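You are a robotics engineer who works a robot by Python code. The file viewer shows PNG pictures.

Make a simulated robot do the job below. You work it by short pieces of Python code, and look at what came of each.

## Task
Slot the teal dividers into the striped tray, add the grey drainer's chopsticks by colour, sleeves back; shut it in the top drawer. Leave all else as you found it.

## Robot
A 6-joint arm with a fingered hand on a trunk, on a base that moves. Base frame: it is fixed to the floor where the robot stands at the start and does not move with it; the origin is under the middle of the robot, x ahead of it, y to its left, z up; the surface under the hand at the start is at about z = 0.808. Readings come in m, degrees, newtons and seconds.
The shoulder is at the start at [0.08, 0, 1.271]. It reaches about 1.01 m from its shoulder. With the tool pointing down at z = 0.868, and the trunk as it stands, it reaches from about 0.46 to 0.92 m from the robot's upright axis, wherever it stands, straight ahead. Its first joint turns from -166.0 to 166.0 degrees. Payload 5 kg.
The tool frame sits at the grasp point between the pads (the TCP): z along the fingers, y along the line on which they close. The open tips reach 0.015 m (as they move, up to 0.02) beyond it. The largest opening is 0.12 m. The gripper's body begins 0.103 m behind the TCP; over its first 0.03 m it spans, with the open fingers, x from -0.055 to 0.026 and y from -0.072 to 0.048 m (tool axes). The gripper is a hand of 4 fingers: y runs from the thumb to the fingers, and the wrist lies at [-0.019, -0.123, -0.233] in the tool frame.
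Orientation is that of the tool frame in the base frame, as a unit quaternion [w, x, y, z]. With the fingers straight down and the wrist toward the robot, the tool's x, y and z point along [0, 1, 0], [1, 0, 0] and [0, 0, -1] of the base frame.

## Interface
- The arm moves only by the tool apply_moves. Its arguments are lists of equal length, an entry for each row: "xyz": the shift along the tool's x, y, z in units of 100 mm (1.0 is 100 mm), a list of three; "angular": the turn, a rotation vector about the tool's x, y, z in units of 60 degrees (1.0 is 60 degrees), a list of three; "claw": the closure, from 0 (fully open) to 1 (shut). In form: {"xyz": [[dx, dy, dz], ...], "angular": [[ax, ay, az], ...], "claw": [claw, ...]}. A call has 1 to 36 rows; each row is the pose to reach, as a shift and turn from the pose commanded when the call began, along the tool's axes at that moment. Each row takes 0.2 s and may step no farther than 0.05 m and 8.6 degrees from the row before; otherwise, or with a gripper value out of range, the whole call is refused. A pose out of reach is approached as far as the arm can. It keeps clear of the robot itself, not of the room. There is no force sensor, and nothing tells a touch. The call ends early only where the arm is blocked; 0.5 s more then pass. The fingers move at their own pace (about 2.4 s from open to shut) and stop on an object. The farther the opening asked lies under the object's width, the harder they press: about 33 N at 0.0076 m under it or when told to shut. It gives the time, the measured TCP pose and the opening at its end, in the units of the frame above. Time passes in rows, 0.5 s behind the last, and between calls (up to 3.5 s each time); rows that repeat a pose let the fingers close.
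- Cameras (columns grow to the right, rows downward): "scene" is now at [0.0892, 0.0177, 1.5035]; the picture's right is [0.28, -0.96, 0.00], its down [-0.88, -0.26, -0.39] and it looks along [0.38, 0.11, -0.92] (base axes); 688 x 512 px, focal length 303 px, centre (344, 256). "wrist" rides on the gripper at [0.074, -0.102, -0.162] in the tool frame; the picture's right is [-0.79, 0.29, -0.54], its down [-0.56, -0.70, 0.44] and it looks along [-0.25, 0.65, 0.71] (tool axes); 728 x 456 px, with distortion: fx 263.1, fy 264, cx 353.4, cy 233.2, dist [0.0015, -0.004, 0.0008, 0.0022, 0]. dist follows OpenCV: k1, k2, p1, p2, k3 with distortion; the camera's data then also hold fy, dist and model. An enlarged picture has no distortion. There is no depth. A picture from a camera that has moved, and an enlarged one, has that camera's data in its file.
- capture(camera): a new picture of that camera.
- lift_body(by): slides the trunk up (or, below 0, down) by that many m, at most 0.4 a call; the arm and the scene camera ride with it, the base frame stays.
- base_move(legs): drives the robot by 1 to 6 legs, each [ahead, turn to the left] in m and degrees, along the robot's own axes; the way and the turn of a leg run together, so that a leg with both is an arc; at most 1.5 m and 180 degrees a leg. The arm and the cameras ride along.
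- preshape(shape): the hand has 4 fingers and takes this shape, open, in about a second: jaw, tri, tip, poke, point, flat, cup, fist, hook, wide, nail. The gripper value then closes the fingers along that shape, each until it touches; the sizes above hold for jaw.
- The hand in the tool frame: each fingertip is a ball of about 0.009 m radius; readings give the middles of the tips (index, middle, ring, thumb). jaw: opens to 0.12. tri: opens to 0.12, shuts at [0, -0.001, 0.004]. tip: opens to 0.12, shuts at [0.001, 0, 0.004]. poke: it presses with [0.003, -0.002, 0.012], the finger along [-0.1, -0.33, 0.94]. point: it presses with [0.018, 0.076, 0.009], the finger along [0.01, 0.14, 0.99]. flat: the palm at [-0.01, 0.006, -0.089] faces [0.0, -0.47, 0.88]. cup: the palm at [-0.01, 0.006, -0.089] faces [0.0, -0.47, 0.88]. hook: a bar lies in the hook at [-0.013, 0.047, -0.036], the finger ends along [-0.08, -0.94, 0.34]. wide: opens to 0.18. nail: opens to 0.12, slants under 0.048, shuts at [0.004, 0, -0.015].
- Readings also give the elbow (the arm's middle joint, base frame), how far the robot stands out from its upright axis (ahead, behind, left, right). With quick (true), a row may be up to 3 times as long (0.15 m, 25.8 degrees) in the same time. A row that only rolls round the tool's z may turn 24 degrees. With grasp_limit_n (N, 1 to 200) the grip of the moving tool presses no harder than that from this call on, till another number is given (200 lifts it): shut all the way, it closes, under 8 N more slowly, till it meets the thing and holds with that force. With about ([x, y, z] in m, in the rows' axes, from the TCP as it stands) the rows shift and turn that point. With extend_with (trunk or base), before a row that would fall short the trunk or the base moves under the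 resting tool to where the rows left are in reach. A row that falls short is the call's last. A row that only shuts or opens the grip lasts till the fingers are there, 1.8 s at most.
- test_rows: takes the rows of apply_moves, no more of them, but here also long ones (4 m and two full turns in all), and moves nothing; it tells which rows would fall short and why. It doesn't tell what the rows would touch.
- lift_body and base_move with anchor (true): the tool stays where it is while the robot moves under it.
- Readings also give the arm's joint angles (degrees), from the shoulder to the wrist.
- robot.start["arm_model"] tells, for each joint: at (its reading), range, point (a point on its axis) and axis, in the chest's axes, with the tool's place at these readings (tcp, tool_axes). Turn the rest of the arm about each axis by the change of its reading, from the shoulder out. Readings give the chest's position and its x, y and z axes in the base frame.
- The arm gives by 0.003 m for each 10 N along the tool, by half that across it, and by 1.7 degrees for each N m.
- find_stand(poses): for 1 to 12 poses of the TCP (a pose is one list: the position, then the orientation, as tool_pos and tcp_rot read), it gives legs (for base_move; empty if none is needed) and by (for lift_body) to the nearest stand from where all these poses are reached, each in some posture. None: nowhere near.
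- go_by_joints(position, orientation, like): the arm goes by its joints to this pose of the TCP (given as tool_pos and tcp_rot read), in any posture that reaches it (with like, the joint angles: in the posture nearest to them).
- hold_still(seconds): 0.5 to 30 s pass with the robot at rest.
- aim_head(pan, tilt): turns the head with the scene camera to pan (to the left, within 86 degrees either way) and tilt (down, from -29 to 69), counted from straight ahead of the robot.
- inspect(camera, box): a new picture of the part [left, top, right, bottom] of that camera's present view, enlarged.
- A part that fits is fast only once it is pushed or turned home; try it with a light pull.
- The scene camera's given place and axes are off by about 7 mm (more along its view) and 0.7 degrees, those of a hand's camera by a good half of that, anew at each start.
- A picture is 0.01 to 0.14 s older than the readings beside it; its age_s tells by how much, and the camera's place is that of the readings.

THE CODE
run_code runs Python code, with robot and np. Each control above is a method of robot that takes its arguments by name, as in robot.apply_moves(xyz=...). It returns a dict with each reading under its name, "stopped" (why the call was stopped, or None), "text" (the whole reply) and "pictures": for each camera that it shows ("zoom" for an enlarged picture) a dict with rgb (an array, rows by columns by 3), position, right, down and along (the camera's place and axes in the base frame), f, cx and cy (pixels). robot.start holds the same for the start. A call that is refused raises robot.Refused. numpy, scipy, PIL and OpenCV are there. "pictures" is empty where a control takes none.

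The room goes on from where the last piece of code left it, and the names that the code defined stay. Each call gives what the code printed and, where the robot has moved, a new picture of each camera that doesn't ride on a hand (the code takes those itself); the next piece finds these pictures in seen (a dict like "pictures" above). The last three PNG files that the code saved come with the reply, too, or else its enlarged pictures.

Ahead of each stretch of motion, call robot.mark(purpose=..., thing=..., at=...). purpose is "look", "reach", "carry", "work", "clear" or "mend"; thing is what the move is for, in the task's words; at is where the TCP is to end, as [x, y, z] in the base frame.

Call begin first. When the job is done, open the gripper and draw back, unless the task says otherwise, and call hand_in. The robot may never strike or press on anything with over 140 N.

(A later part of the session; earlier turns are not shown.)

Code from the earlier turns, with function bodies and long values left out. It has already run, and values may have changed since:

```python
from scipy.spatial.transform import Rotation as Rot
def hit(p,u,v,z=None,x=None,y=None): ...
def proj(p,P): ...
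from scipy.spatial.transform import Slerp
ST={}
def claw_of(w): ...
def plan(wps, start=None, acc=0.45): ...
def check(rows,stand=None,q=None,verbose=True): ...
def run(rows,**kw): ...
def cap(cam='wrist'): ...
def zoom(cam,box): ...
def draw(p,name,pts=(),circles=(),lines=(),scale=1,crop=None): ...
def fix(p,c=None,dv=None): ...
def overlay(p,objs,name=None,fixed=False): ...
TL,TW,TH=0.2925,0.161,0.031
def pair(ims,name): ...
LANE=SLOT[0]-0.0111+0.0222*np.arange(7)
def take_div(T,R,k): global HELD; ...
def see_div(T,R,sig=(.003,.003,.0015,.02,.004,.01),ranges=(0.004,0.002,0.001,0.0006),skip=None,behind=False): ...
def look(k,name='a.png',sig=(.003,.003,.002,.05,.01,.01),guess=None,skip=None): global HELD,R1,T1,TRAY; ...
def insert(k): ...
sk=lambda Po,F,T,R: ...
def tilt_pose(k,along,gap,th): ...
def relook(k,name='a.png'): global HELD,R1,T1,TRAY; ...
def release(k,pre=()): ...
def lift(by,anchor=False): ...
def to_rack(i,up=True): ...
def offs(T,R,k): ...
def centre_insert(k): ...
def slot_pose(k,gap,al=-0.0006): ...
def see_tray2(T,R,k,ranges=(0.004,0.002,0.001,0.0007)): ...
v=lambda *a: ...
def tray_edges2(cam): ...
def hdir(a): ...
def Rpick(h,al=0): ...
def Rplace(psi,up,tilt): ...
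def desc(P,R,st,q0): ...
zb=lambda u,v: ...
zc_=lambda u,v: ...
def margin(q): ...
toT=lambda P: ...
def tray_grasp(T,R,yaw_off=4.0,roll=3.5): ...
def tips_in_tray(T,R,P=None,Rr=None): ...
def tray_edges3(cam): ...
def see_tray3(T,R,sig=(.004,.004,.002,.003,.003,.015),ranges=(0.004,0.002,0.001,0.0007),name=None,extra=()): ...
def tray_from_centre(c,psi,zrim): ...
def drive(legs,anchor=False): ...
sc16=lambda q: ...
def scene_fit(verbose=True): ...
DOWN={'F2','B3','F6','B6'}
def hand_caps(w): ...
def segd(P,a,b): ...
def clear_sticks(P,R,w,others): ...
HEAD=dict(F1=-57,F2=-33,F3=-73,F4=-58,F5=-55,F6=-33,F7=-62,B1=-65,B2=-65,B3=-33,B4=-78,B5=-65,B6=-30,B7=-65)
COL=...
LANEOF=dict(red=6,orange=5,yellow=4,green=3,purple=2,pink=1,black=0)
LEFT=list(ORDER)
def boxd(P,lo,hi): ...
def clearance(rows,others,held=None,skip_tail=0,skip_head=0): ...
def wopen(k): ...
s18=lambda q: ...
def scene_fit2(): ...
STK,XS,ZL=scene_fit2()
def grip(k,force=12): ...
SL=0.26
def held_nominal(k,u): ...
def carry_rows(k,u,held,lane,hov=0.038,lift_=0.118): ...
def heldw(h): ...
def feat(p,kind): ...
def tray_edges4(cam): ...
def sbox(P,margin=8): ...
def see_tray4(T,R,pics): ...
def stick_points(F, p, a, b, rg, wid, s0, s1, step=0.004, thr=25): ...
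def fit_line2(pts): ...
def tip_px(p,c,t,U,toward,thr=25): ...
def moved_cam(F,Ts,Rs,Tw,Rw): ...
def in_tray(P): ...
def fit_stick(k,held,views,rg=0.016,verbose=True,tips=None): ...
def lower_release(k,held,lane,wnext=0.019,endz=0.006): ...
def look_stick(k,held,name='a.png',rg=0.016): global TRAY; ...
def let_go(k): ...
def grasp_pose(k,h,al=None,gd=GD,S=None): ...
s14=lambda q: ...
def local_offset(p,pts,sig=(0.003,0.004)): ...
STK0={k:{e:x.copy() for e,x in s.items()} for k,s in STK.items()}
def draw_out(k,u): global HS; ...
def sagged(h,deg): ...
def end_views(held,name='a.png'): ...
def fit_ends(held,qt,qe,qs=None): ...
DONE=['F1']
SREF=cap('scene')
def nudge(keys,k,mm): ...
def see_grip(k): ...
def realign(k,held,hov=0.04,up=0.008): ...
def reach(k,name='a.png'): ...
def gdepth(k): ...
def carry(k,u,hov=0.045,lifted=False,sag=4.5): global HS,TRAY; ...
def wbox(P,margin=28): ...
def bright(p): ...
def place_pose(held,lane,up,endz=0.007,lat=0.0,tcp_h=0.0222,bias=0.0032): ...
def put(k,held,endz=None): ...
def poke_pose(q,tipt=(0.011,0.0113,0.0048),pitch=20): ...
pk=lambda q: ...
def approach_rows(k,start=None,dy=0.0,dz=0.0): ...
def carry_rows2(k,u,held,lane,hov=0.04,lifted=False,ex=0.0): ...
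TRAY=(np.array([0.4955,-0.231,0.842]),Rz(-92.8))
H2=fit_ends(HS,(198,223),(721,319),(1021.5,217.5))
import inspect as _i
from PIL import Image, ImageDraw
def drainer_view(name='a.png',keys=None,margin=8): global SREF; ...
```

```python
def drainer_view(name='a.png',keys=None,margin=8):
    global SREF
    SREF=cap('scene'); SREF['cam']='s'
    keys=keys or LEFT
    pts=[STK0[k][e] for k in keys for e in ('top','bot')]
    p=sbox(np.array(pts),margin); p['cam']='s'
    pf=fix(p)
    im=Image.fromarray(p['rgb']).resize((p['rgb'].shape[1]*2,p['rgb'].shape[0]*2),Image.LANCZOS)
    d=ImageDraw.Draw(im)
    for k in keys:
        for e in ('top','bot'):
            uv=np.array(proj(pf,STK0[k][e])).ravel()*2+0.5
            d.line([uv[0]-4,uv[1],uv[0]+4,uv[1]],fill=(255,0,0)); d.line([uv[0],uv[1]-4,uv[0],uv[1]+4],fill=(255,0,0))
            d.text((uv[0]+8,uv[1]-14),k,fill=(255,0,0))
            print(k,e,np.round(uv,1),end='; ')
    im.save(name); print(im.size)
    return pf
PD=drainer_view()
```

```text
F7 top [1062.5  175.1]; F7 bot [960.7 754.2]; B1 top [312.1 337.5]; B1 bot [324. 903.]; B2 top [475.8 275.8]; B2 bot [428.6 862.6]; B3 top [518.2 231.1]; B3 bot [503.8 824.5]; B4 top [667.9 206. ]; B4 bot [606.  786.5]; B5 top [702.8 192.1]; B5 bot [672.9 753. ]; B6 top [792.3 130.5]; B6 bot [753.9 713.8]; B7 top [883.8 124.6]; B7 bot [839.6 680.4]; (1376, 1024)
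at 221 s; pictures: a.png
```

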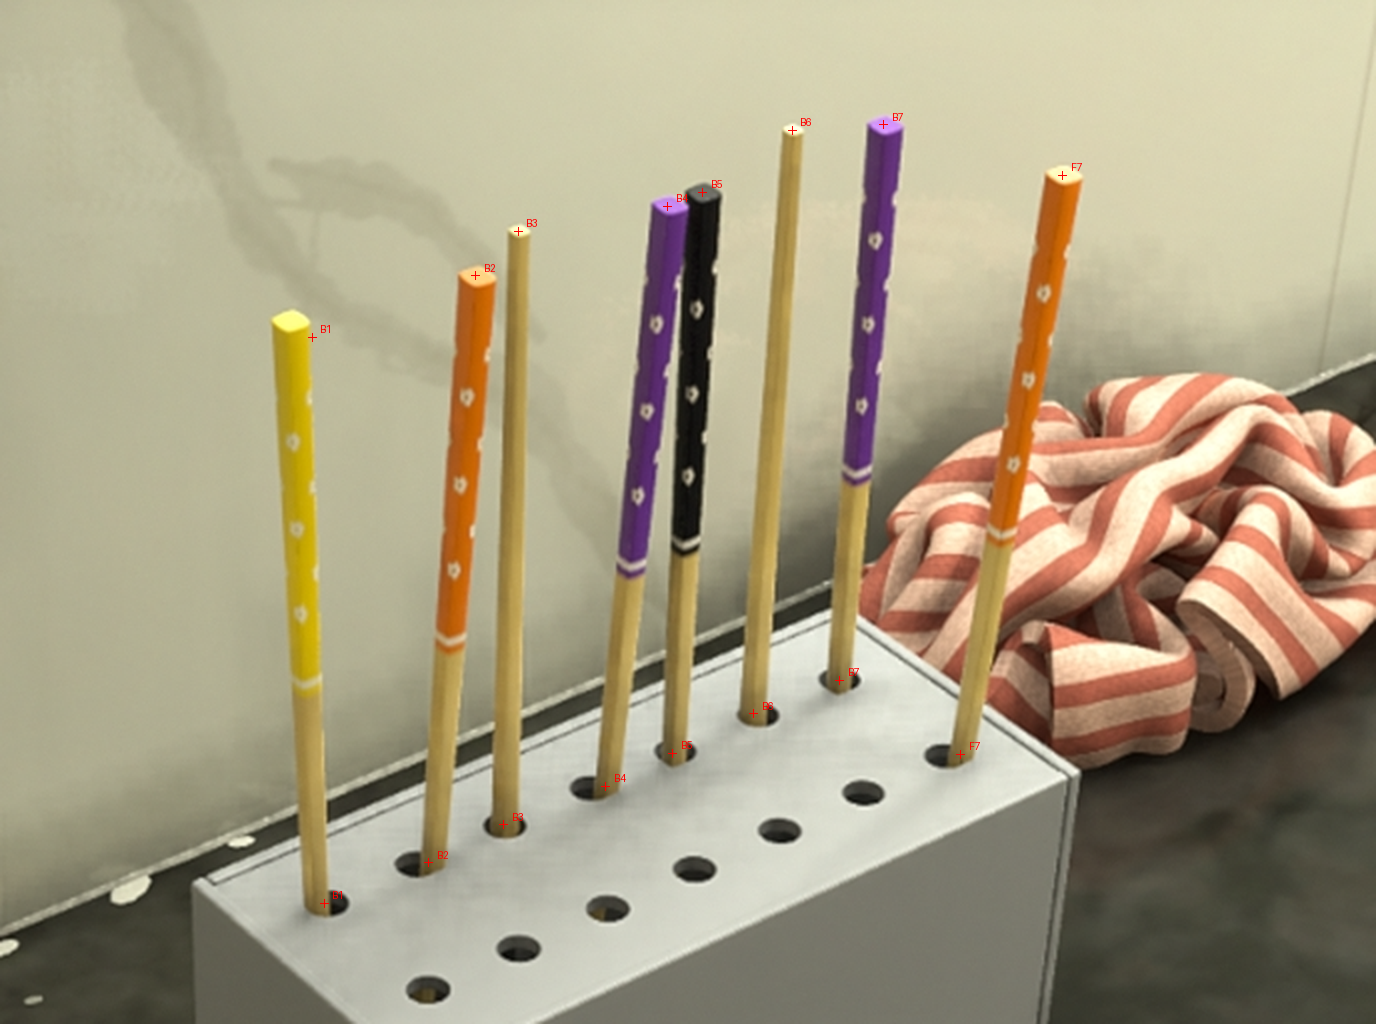

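```python
def restick(k,pf,top,bot=None):
    t=np.array(hit(pf,(top[0]-0.5)/2,(top[1]-0.5)/2,z=STK0[k]['top'][2]))
    dt=t-STK0[k]['top']; STK0[k]['top']=t; STK[k]['top']=STK[k]['top']+dt
    print(k,'top moved',np.round(dt*1000,1))
    if bot is not None:
        b=np.array(hit(pf,(bot[0]-0.5)/2,(bot[1]-0.5)/2,z=STK0[k]['bot'][2]))
        db=b-STK0[k]['bot']; STK0[k]['bot']=b; STK[k]['bot']=STK[k]['bot']+db
        print(k,'bot moved',np.round(db*1000,1),'rel hole',np.round((b-STK0[k]['hole'])*1000,1))
restick('B1',PD,(291,321),(317,903))
reach('F7')
```

```text
B1 top moved [ 8.  -0.6  0. ]
B1 bot moved [1.  1.3 0. ] rel hole [2.2 1.4 0. ]
rows 15 ikerr 0.0000 maxstep [ 2.  5. 10.  9. 10. 14.] q4min 63 q6 -107..-30 {'hand-tray': 17, 'hand-sticks': 27}
t 225.0 pos [0.768, -0.7686, 1.0402] err mm [ 2.   0.3 -4.1] rot err [ 0.31 -0.17  0.27] w 0.0183 q [22.3, 43.8, 0.0, 62.3, 47.4, -30.5, -127.2] stopped None
[[0.011, 0.0178, 0.0046], [-0.0115, 0.0181, 0.0048], [-0.033, -0.0079, -0.0665], [0.0003, -0.0204, 0.0032]]
at 225 s; pictures: scene, a.png
```

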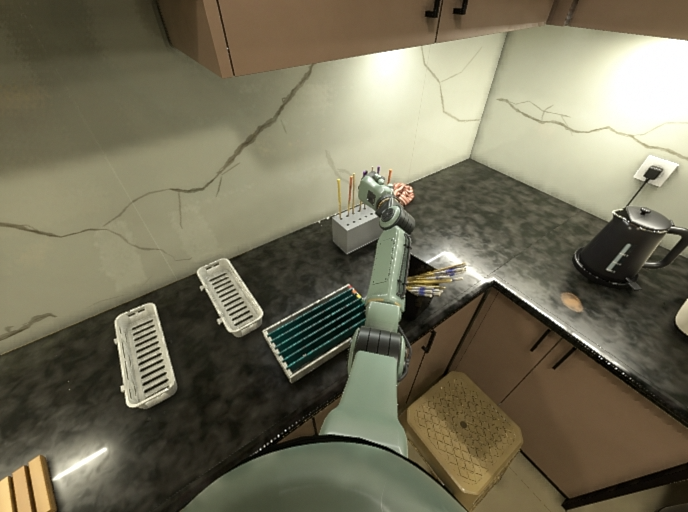

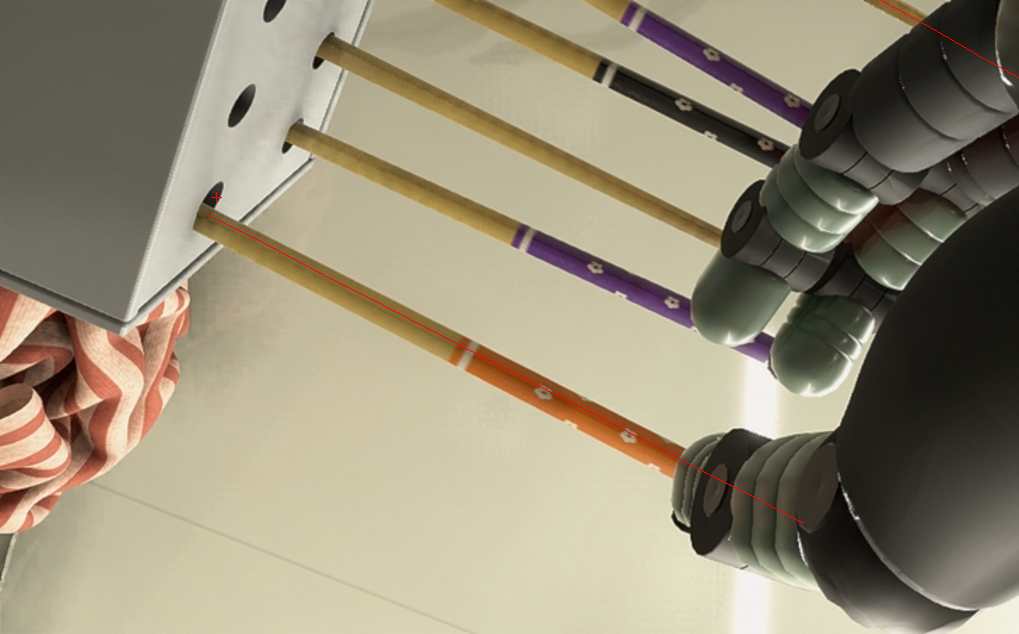

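```python
u=grip('F7')
print(ST['r']['opening'] if 'opening' in ST['r'] else [k for k in ST['r']])
```

```text
t 227.6 pos [0.7851, -0.8045, 1.0329] err mm [ 2.8  0.3 -5.3] rot err [ 0.45 -0.25  0.26] w 0.0018 q [23.2, 51.5, 0.0, 46.0, 61.4, -26.3, -142.8] stopped None
[[0.0122, 0.0074, 0.005], [-0.0119, 0.0086, 0.0035], [-0.0327, -0.0079, -0.0708], [0.0006, -0.0119, 0.0034]]
['stopped', 'text', 'time', 'tool_pos', 'tcp_rot', 'gripper_width', 'shape', 'fingertips', 'joint angles', 'elbow', "joints allow a turn about the tool's z of", 'trunk travel left (down, up)', 'robot x, y, heading', 'stands out', 'chest position', 'chest axes', 'head pan, tilt', 'pictures']
at 228 s; pictures: scene
```

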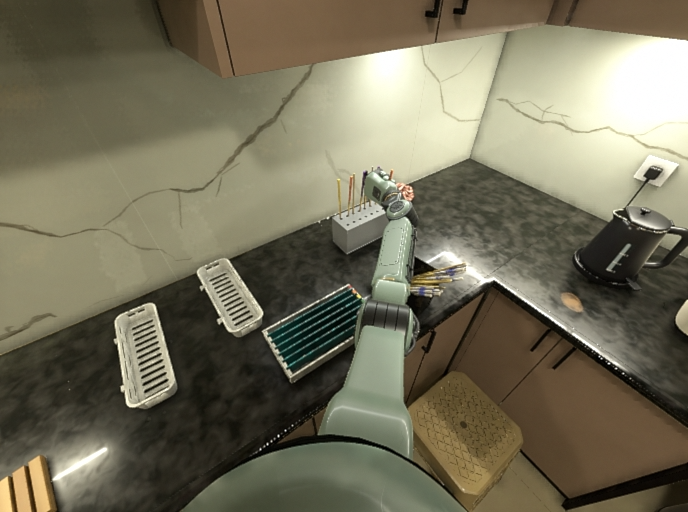

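```python
p=cap('wrist'); Image.fromarray(p['rgb']).resize((1456,912)).save('a.png')
```

```text
at 228 s; pictures: a.png
```

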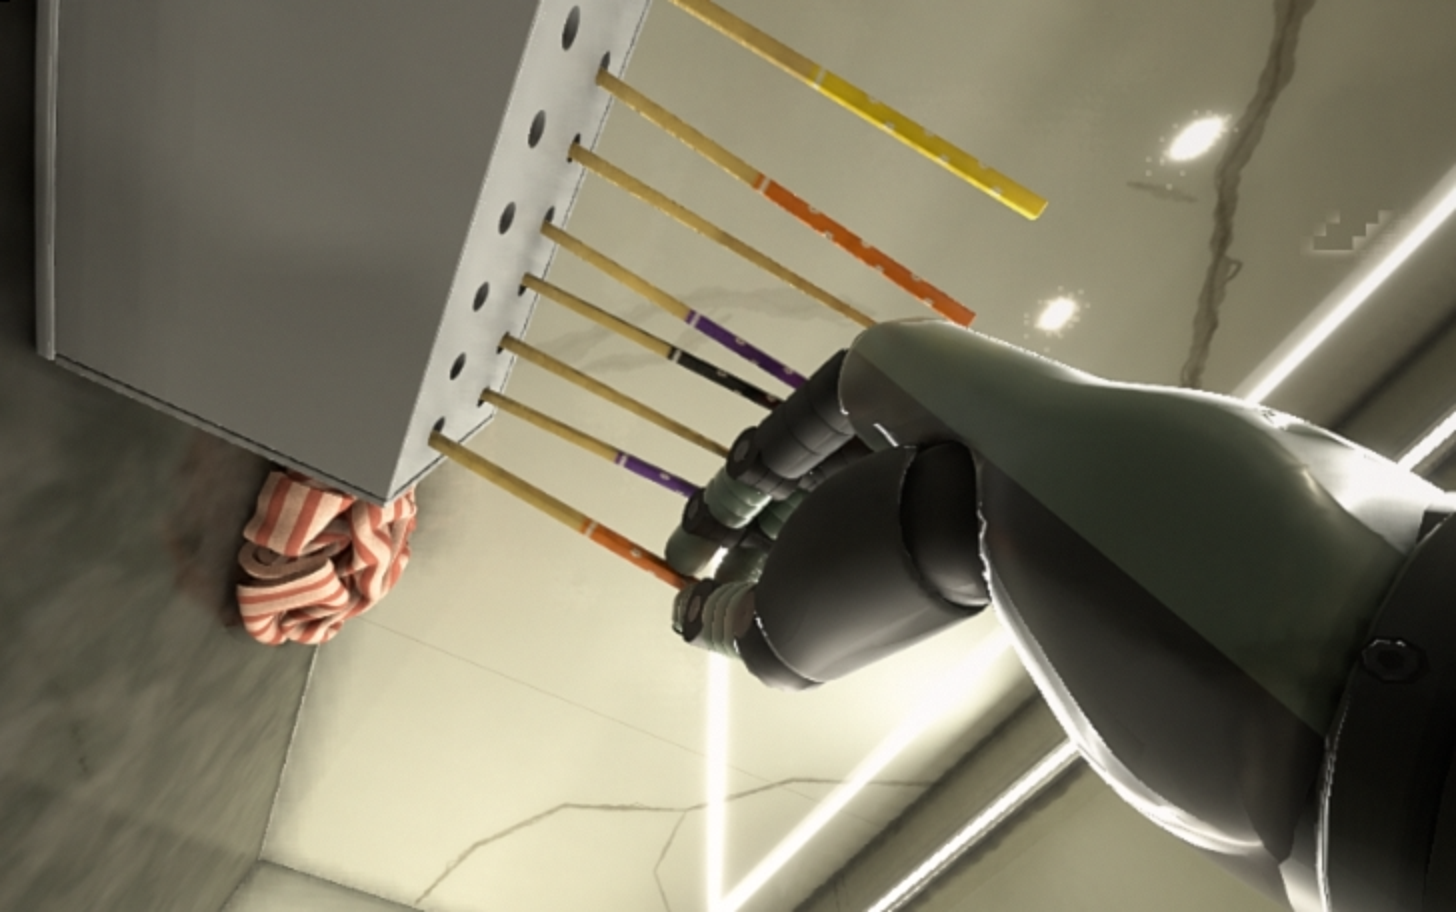

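```python
H2=carry('F7',u,sag=3.5)
```

```text
rows 19 ikerr 0.0000 maxstep [ 1.  5. 13.  9. 10. 13.] q4min 46 q6 -105..-26 {'hand-sticks': 16, 'stick-tray': 26}
t 231.9 pos [0.6091, -0.4662, 0.9052] err mm [-0.2  1.1 -4. ] rot err [0.55 0.01 0.29] w 0.0019 q [19.6, 26.4, 0.0, 102.8, 26.9, -101.0, -32.5] stopped None
[[0.0122, 0.0057, 0.0047], [-0.0119, 0.0086, 0.0035], [-0.0329, -0.006, -0.0772], [0.0006, -0.0119, 0.0034]]
tray [ 0.4964 -0.2301  0.8416] [  0.34  -0.36 -92.96] n 478 inl 0.89 med 0.121 d [-0.7  0.5  0.9  0.3 -0.4 -0.2]
tray [ 0.4956 -0.2299  0.8402] [ -0.32  -0.01 -92.72] n 589 inl 0.92 med 0.146 d [-1.2  0.2 -2.2 -0.3 -0.   0.1]
stick: dy -1.3 dz 3.7 yaw -3.0 pitch -3.5 slide -0.8 sd end mm [0.9 1.7] cost 7.0 n [47, 47] | grip end [270.9 126.2  62.2] free end [ 12.9 111.8  33.4]
at 232 s; pictures: scene, a.png
```

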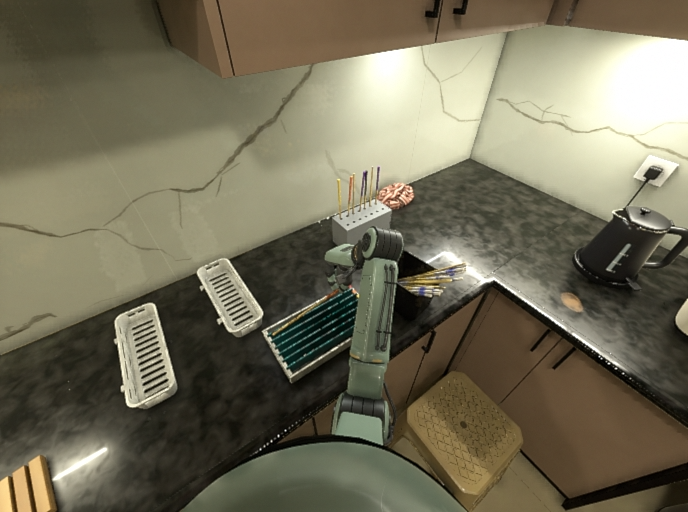

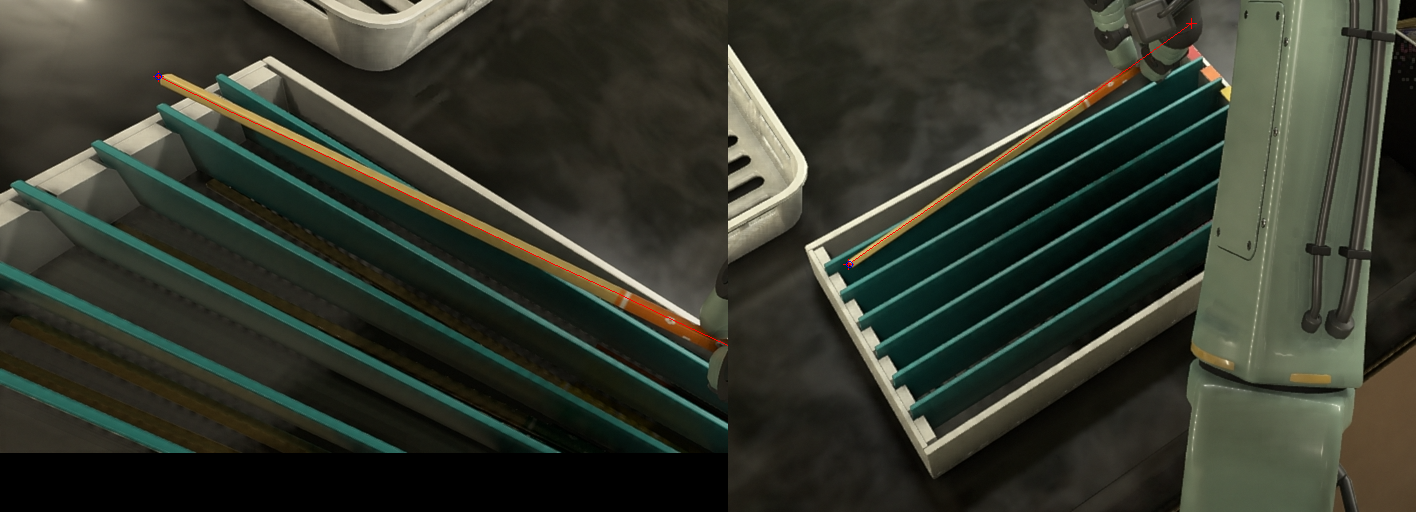

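```python
import linecache
def stick_path(rows,held,lane):
    # worst lateral clearance of the stick to the lane's dividers, below the divider tops
    T_,R_=TRAY;worst=9
    prev=(ST['cp'],ST['cR'])
    for p,Rr,c in rows:
        sl=Slerp([0,1],Rot.from_matrix([prev[1],Rr]))
        for f in np.linspace(0.1,1,10):
            pp=prev[0]+(p-prev[0])*f;RR=sl(f).as_matrix()
            S=((pp+np.linspace(held[0],held[1],40)@RR.T)-T_)@R_
            low=S[:,2]<0.0072+0.005
            if low.any(): worst=min(worst,(0.0096-0.003-np.abs(S[low,1]-LANE[lane])).min())
        prev=(p,Rr)
    return worst
def put(k,held,endz=None):
    lane=LANEOF[COL[k]];second=any(COL.get(o)==COL[k] for o in DONE)
    endz=endz or ((0.0075 if k in DOWN else 0.006)+(0.003 if second else 0))
    P,Rp=place_pose(held,lane,k not in DOWN,endz=endz);w=claw_of(0.015)
    rows=plan([(P,Rp,None,0.3)]);cl=stick_path(rows,held,lane)
    if cl<0.004:
        sl=Slerp([0,1],Rot.from_matrix([ST['cR'],Rp]))
        rows=plan([(P+[0,0,0.046-endz],Rp,None,0.35),(P,Rp,None,0.3)]);cl2=stick_path(rows,held,lane)
        print('via used: clearance %.1f -> %.1f mm'%(cl*1000,cl2*1000));assert cl2>0.003
    Q,e=check(rows,verbose=False);assert e<0.002
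    robot.mark(purpose='carry',thing=COL[k]+' chopstick',at=list(P))
    r=run(rows)
    Tt,Rt_=TRAY;yl=LANE[lane];a,b=heldw(held)
    W_=wbox([a+(b-a)*0.1,b],margin=20);pre=draw(bright(fix(W_)),None,pts=[a,b,b+(a-b)*(0.097/SL if k in DOWN else 0.163/SL)])
    r=run([(P,Rp,w),(P,Rp,w)]);DONE.append(k)
    Wp=wbox([Tt+Rt_@e for e in ([0,yl,0],[TL,yl,0],[TL,yl+0.02,0])],margin=15)
    pair([pre,Image.fromarray(bright(Wp)['rgb'])],'c.png')
put('F7',H2)
```

```text
via used: clearance -1.4 -> 6.4 mm
t 233.2 pos [0.6119, -0.4656, 0.8628] err mm [ 1.1  1.3 -3.2] rot err [0.39 0.   0.06] w 0.0019 q [17.9, 21.4, 0.0, 103.1, 22.2, -92.6, -33.1] stopped None
t 234.6 pos [0.6122, -0.4655, 0.8626] err mm [ 1.4  1.4 -3.4] rot err [0.39 0.   0.06] w 0.0167 q [17.9, 21.3, 0.0, 103.2, 22.2, -92.6, -33.1] stopped None
at 235 s; pictures: scene, c.png
```

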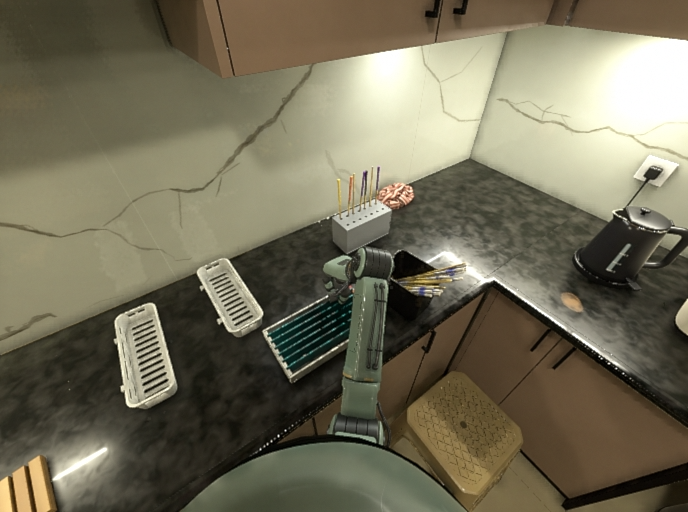

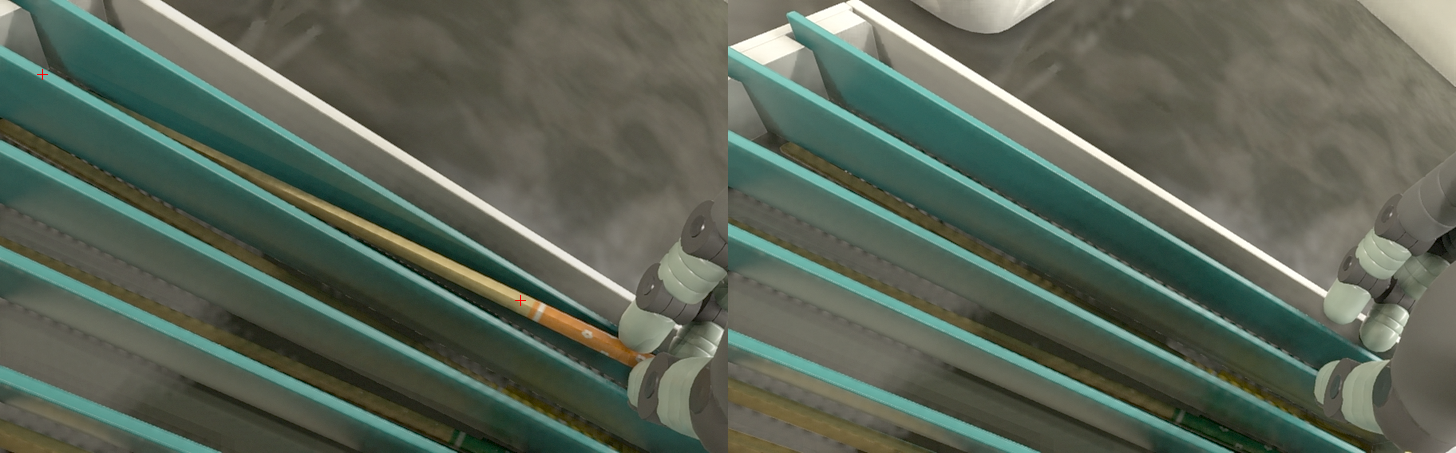

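```python
PD=drainer_view('b.png')
reach('B1')
```

```text
B1 top [387.  320.8]; B1 bot [413.1 902.8]; B2 top [571.9 275.6]; B2 bot [524.7 862.4]; B3 top [614.2 230.9]; B3 bot [599.9 824.3]; B4 top [763.9 205.9]; B4 bot [702.1 786.3]; B5 top [798.8 191.9]; B5 bot [769.  752.8]; B6 top [888.3 130.3]; B6 bot [850.  713.6]; B7 top [979.8 124.4]; B7 bot [935.7 680.2]; (1376, 1024)
rows 14 ikerr 0.0000 maxstep [2. 2. 5. 5. 8. 8.] q4min 83 q6 -96..-29 {'hand-tray': 15, 'hand-sticks': 29}
t 237.9 pos [0.82, -0.6005, 1.0358] err mm [ 0.5  0.9 -4.3] rot err [0.58 0.04 0.15] w 0.0199 q [7.3, 31.0, 0.0, 83.4, 15.6, -29.2, -101.7] stopped None
[[0.0113, 0.0191, 0.0049], [-0.0124, 0.019, 0.0054], [-0.0331, -0.0081, -0.0659], [0.0003, -0.0194, 0.0034]]
at 238 s; pictures: scene, b.png, a.png
```

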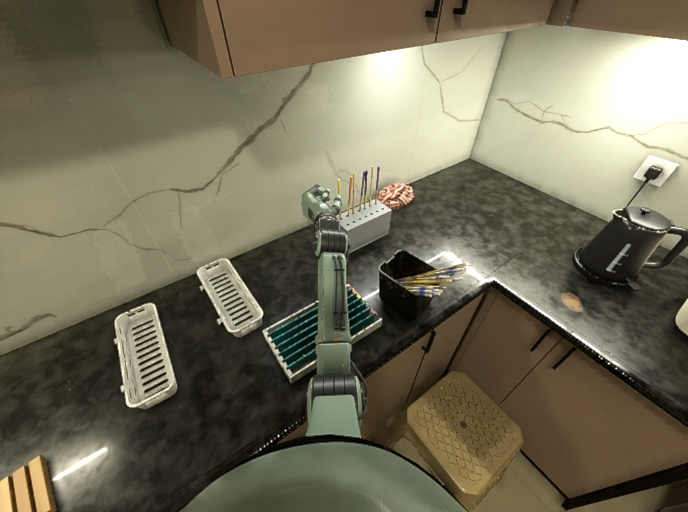

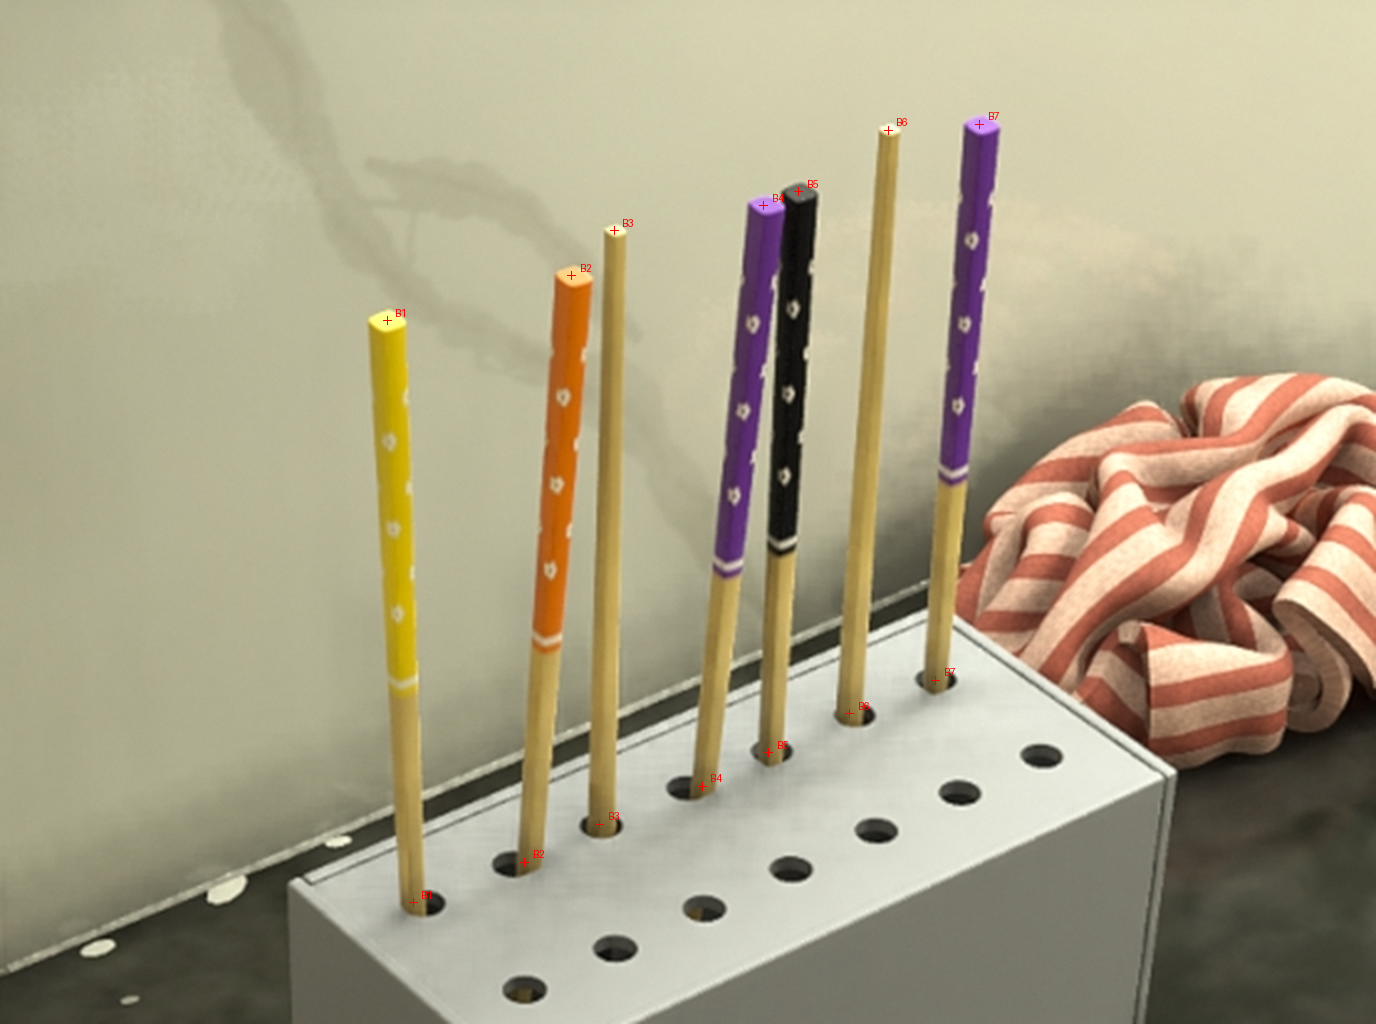

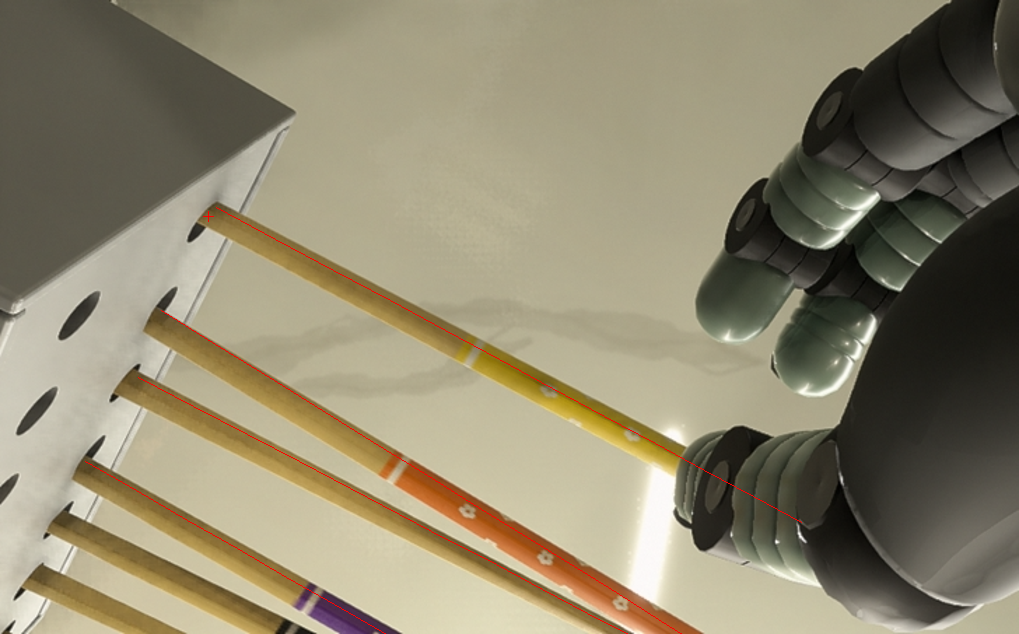

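```python
u=grip('B1')
w=ST['r']['gripper_width']
assert 0.0008<w<0.008,w
H2=carry('B1',u,sag=3.5)
```

```text
t 240.4 pos [0.8371, -0.6373, 1.0321] err mm [ 0.8  0.3 -5.2] rot err [0.58 0.04 0.15] w 0.0033 q [9.2, 36.1, 0.0, 73.7, 22.3, -25.4, -108.5] stopped None
[[0.0112, 0.0096, 0.0041], [-0.0113, 0.0085, 0.0053], [-0.0325, -0.0079, -0.0672], [0.0002, -0.0116, 0.0029]]
rows 19 ikerr 0.0000 maxstep [2. 5. 9. 5. 9. 8.] q4min 73 q6 -107..-25 {'hand-sticks': 22, 'stick-tray': 26}
t 244.7 pos [0.5874, -0.4639, 0.9083] err mm [ 0.2  2.1 -0.9] rot err [0.36 0.22 0.04] w 0.0009 q [20.5, 24.2, 0.0, 107.8, 25.8, -102.8, -33.4] stopped None
[[0.0122, 0.0079, 0.0051], [-0.011, 0.0079, 0.0033], [-0.0331, -0.005, -0.0774], [0.0002, -0.0102, 0.0043]]
tray [ 0.4953 -0.2309  0.8383] [  0.32  -0.37 -92.79] n 554 inl 0.89 med 0.133 d [-0.1 -0.2 -2.3  0.3 -0.4  0. ]
tray [ 0.4946 -0.2295  0.8424] [ -0.56  -0.12 -92.8 ] n 599 inl 0.93 med 0.144 d [-1.4 -1.  -0.1 -0.6 -0.1 -0. ]
stick: dy -0.6 dz 4.2 yaw 4.8 pitch 4.6 slide -0.0 sd end mm [1.  1.7] cost 10.4 n [44, 47] | grip end [270.2  99.7  70.7] free end [ 19.3 121.    6. ]
at 245 s; pictures: scene, a.png
```

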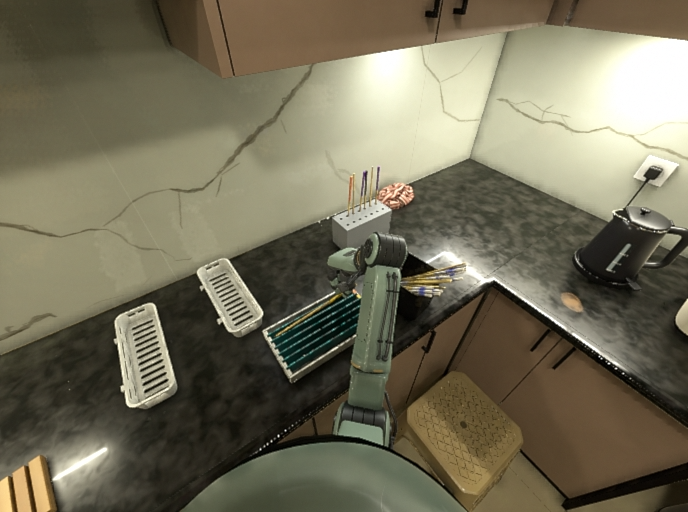

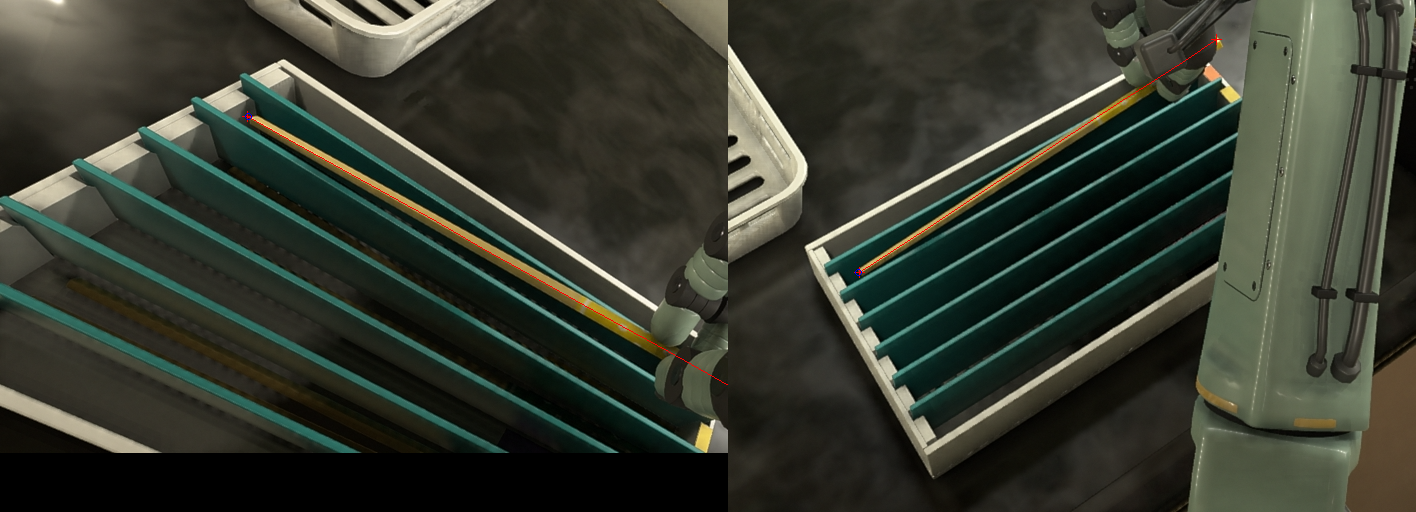

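```python
H2=realign('B1',H2,hov=0.042,up=0.012)
```

```text
t 245.9 pos [0.5893, -0.4659, 0.901] err mm [ 1.8  0.6 -3.5] rot err [ 0.44 -0.13 -0.04] w 0.0009 q [22.7, 26.7, 0.0, 101.5, 32.2, -104.6, -35.9] stopped None
[[0.0122, 0.0079, 0.0051], [-0.011, 0.0079, 0.0033], [-0.0331, -0.005, -0.0774], [0.0002, -0.0102, 0.0043]]
tray [ 0.4935 -0.2296  0.8407] [ -0.02  -0.43 -92.72] n 558 inl 0.88 med 0.131 d [-1.3 -1.6  2.1 -0.  -0.4  0.1]
tray [ 0.4961 -0.23    0.8393] [ -0.25  -0.04 -92.71] n 631 inl 0.90 med 0.149 d [-1.   1.  -0.6 -0.3 -0.   0.1]
stick: dy -0.9 dz 3.4 yaw 0.3 pitch 0.5 slide -0.2 sd end mm [0.9 1.6] cost 2.8 n [47, 47] | grip end [271.9 103.9  61.4] free end [ 15.5 105.8  18.1]
at 246 s; pictures: scene, a.png
```

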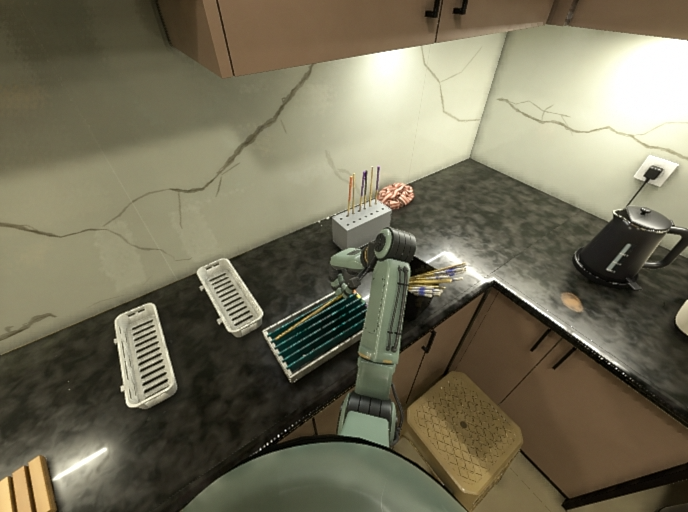

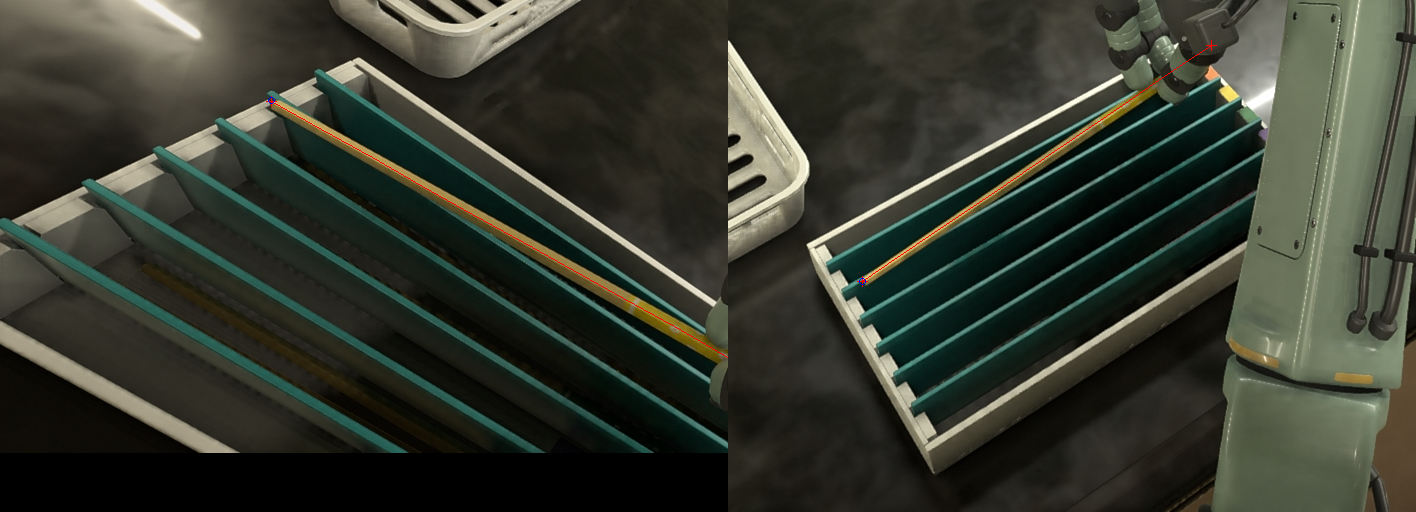

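```python
put('B1',H2)
PD=drainer_view('b.png')
```

```text
t 247.3 pos [0.5872, -0.4649, 0.8622] err mm [ 0.7  0.7 -2.4] rot err [0.14 0.11 0.12] w 0.0014 q [22.8, 24.5, 0.0, 97.8, 31.7, -100.6, -39.2] stopped None
t 249.0 pos [0.586, -0.4642, 0.8631] err mm [-0.5  1.4 -1.5] rot err [ 0.23 -0.12  0.03] w 0.0199 q [22.8, 24.5, 0.0, 98.0, 31.7, -100.7, -39.1] stopped None
B2 top [495.3 290. ]; B2 bot [446.3 903. ]; B3 top [539.5 243.3]; B3 bot [524.8 863.2]; B4 top [695.8 217.1]; B4 bot [631.6 823.4]; B5 top [732.4 202.6]; B5 bot [701.5 788.5]; B6 top [825.9 138.2]; B6 bot [786.1 747.6]; B7 top [921.4 132. ]; B7 bot [875.6 712.7]; (1376, 1024)
at 249 s; pictures: scene, c.png, b.png
```

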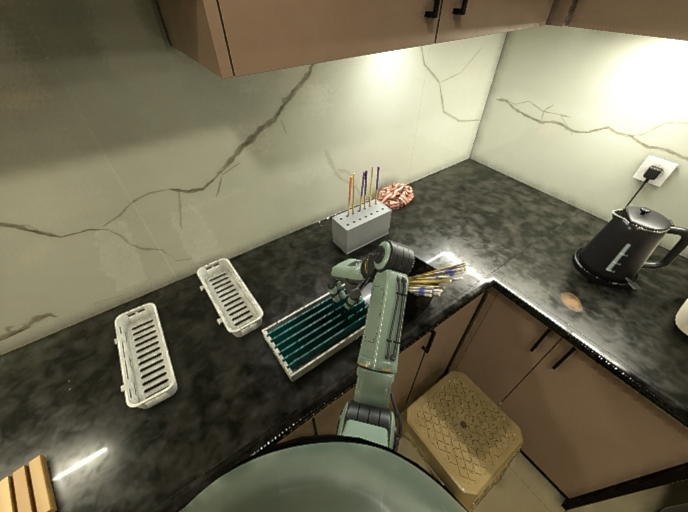

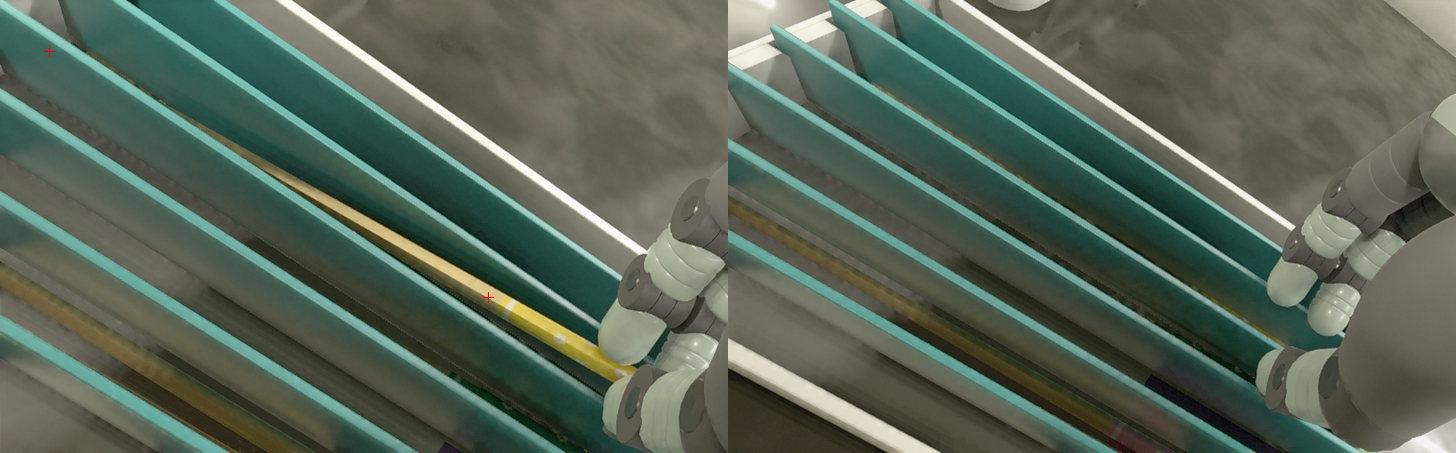

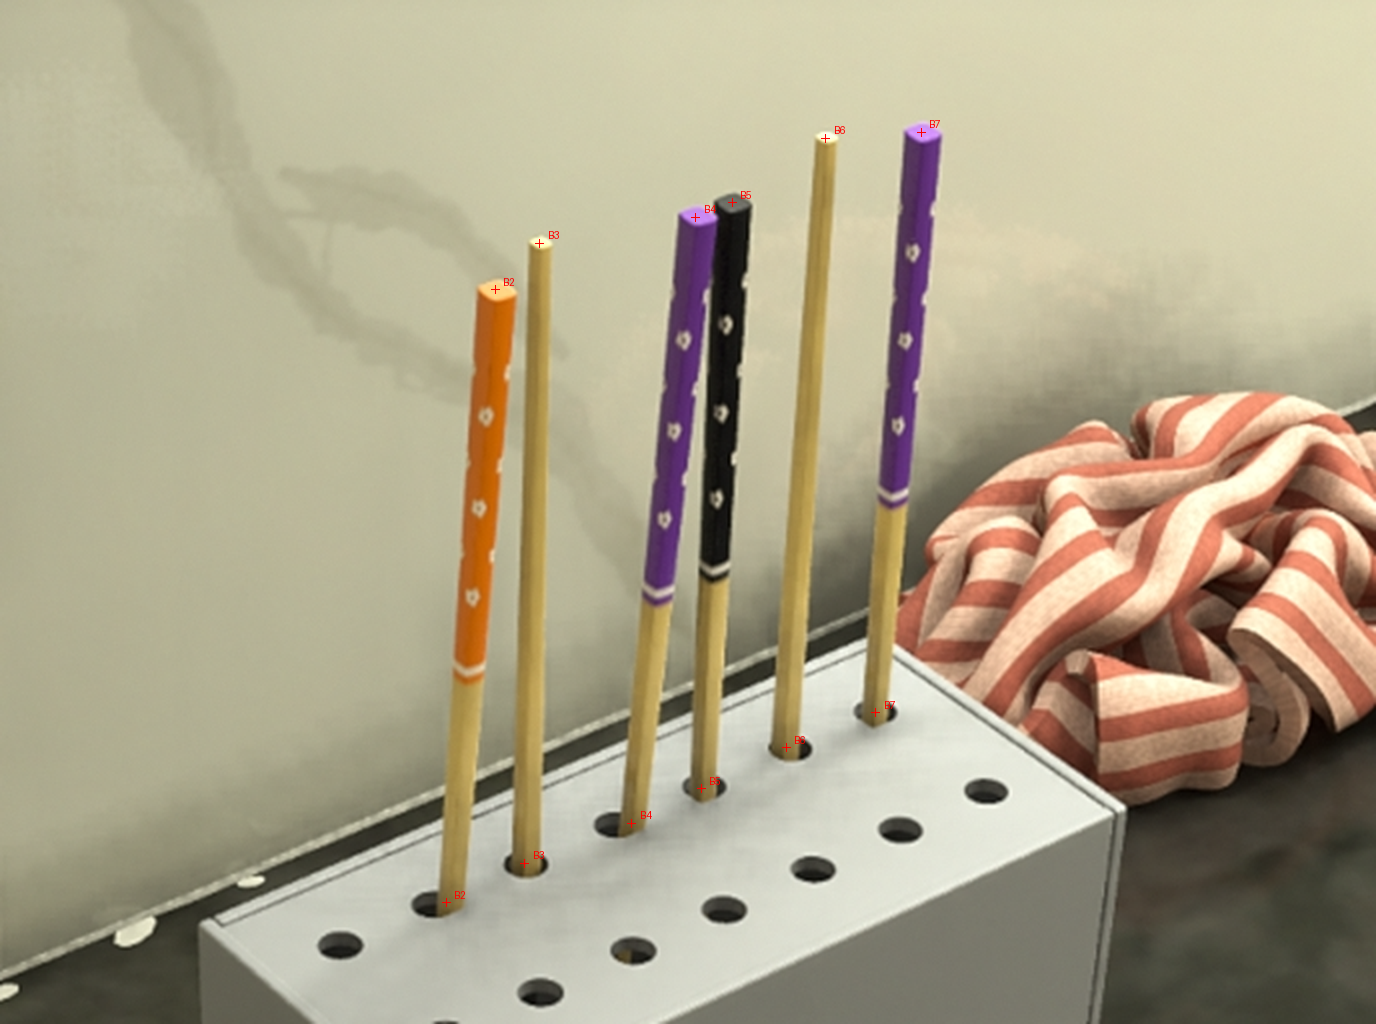

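```python
def grip_clear(k,h=None,al=None):
    P,R,u=grasp_pose(k,HEAD[k] if h is None else h,al=al,gd=gdepth(k));out={}
    for o in LEFT:
        if o==k: continue
        m=9
        for s,wd in ((0.04,wopen(k)),(0.02,wopen(k)),(0.01,wopen(k)),(0,wopen(k)),(0,0.004)):
            Hh,r=hand_caps(wd);Hh=P-R[:,2]*s+Hh@R.T
            m=min(m,(segd(Hh,STK[o]['top'],STK[o]['bot'])-r-(0.0025 if o in DOWN else 0.0038)).min())
        if m<0.02: out[o]=round(m*1000,1)
    return out
for h in (-75,-70,-65,-60,-55): print(h,grip_clear('B2',h))
reach('B2')
```

```text
-75 {'B3': np.float64(10.6)}
-70 {'B3': np.float64(11.5)}
-65 {'B3': np.float64(12.5)}
-60 {'B3': np.float64(12.0)}
-55 {'B3': np.float64(11.1)}
rows 14 ikerr 0.0000 maxstep [2. 2. 6. 6. 9. 9.] q4min 79 q6 -103..-29 {'hand-tray': 15, 'hand-sticks': 29}
t 252.3 pos [0.8132, -0.6393, 1.039] err mm [ 2.3  1.2 -3.8] rot err [ 0.28  0.16 -0.06] w 0.0201 q [11.0, 33.8, 0.0, 79.5, 23.3, -29.5, -104.5] stopped None
[[0.0113, 0.0188, 0.0044], [-0.0113, 0.0176, 0.0052], [-0.0326, -0.0072, -0.066], [0.0003, -0.0198, 0.0032]]
at 252 s; pictures: scene, a.png
```

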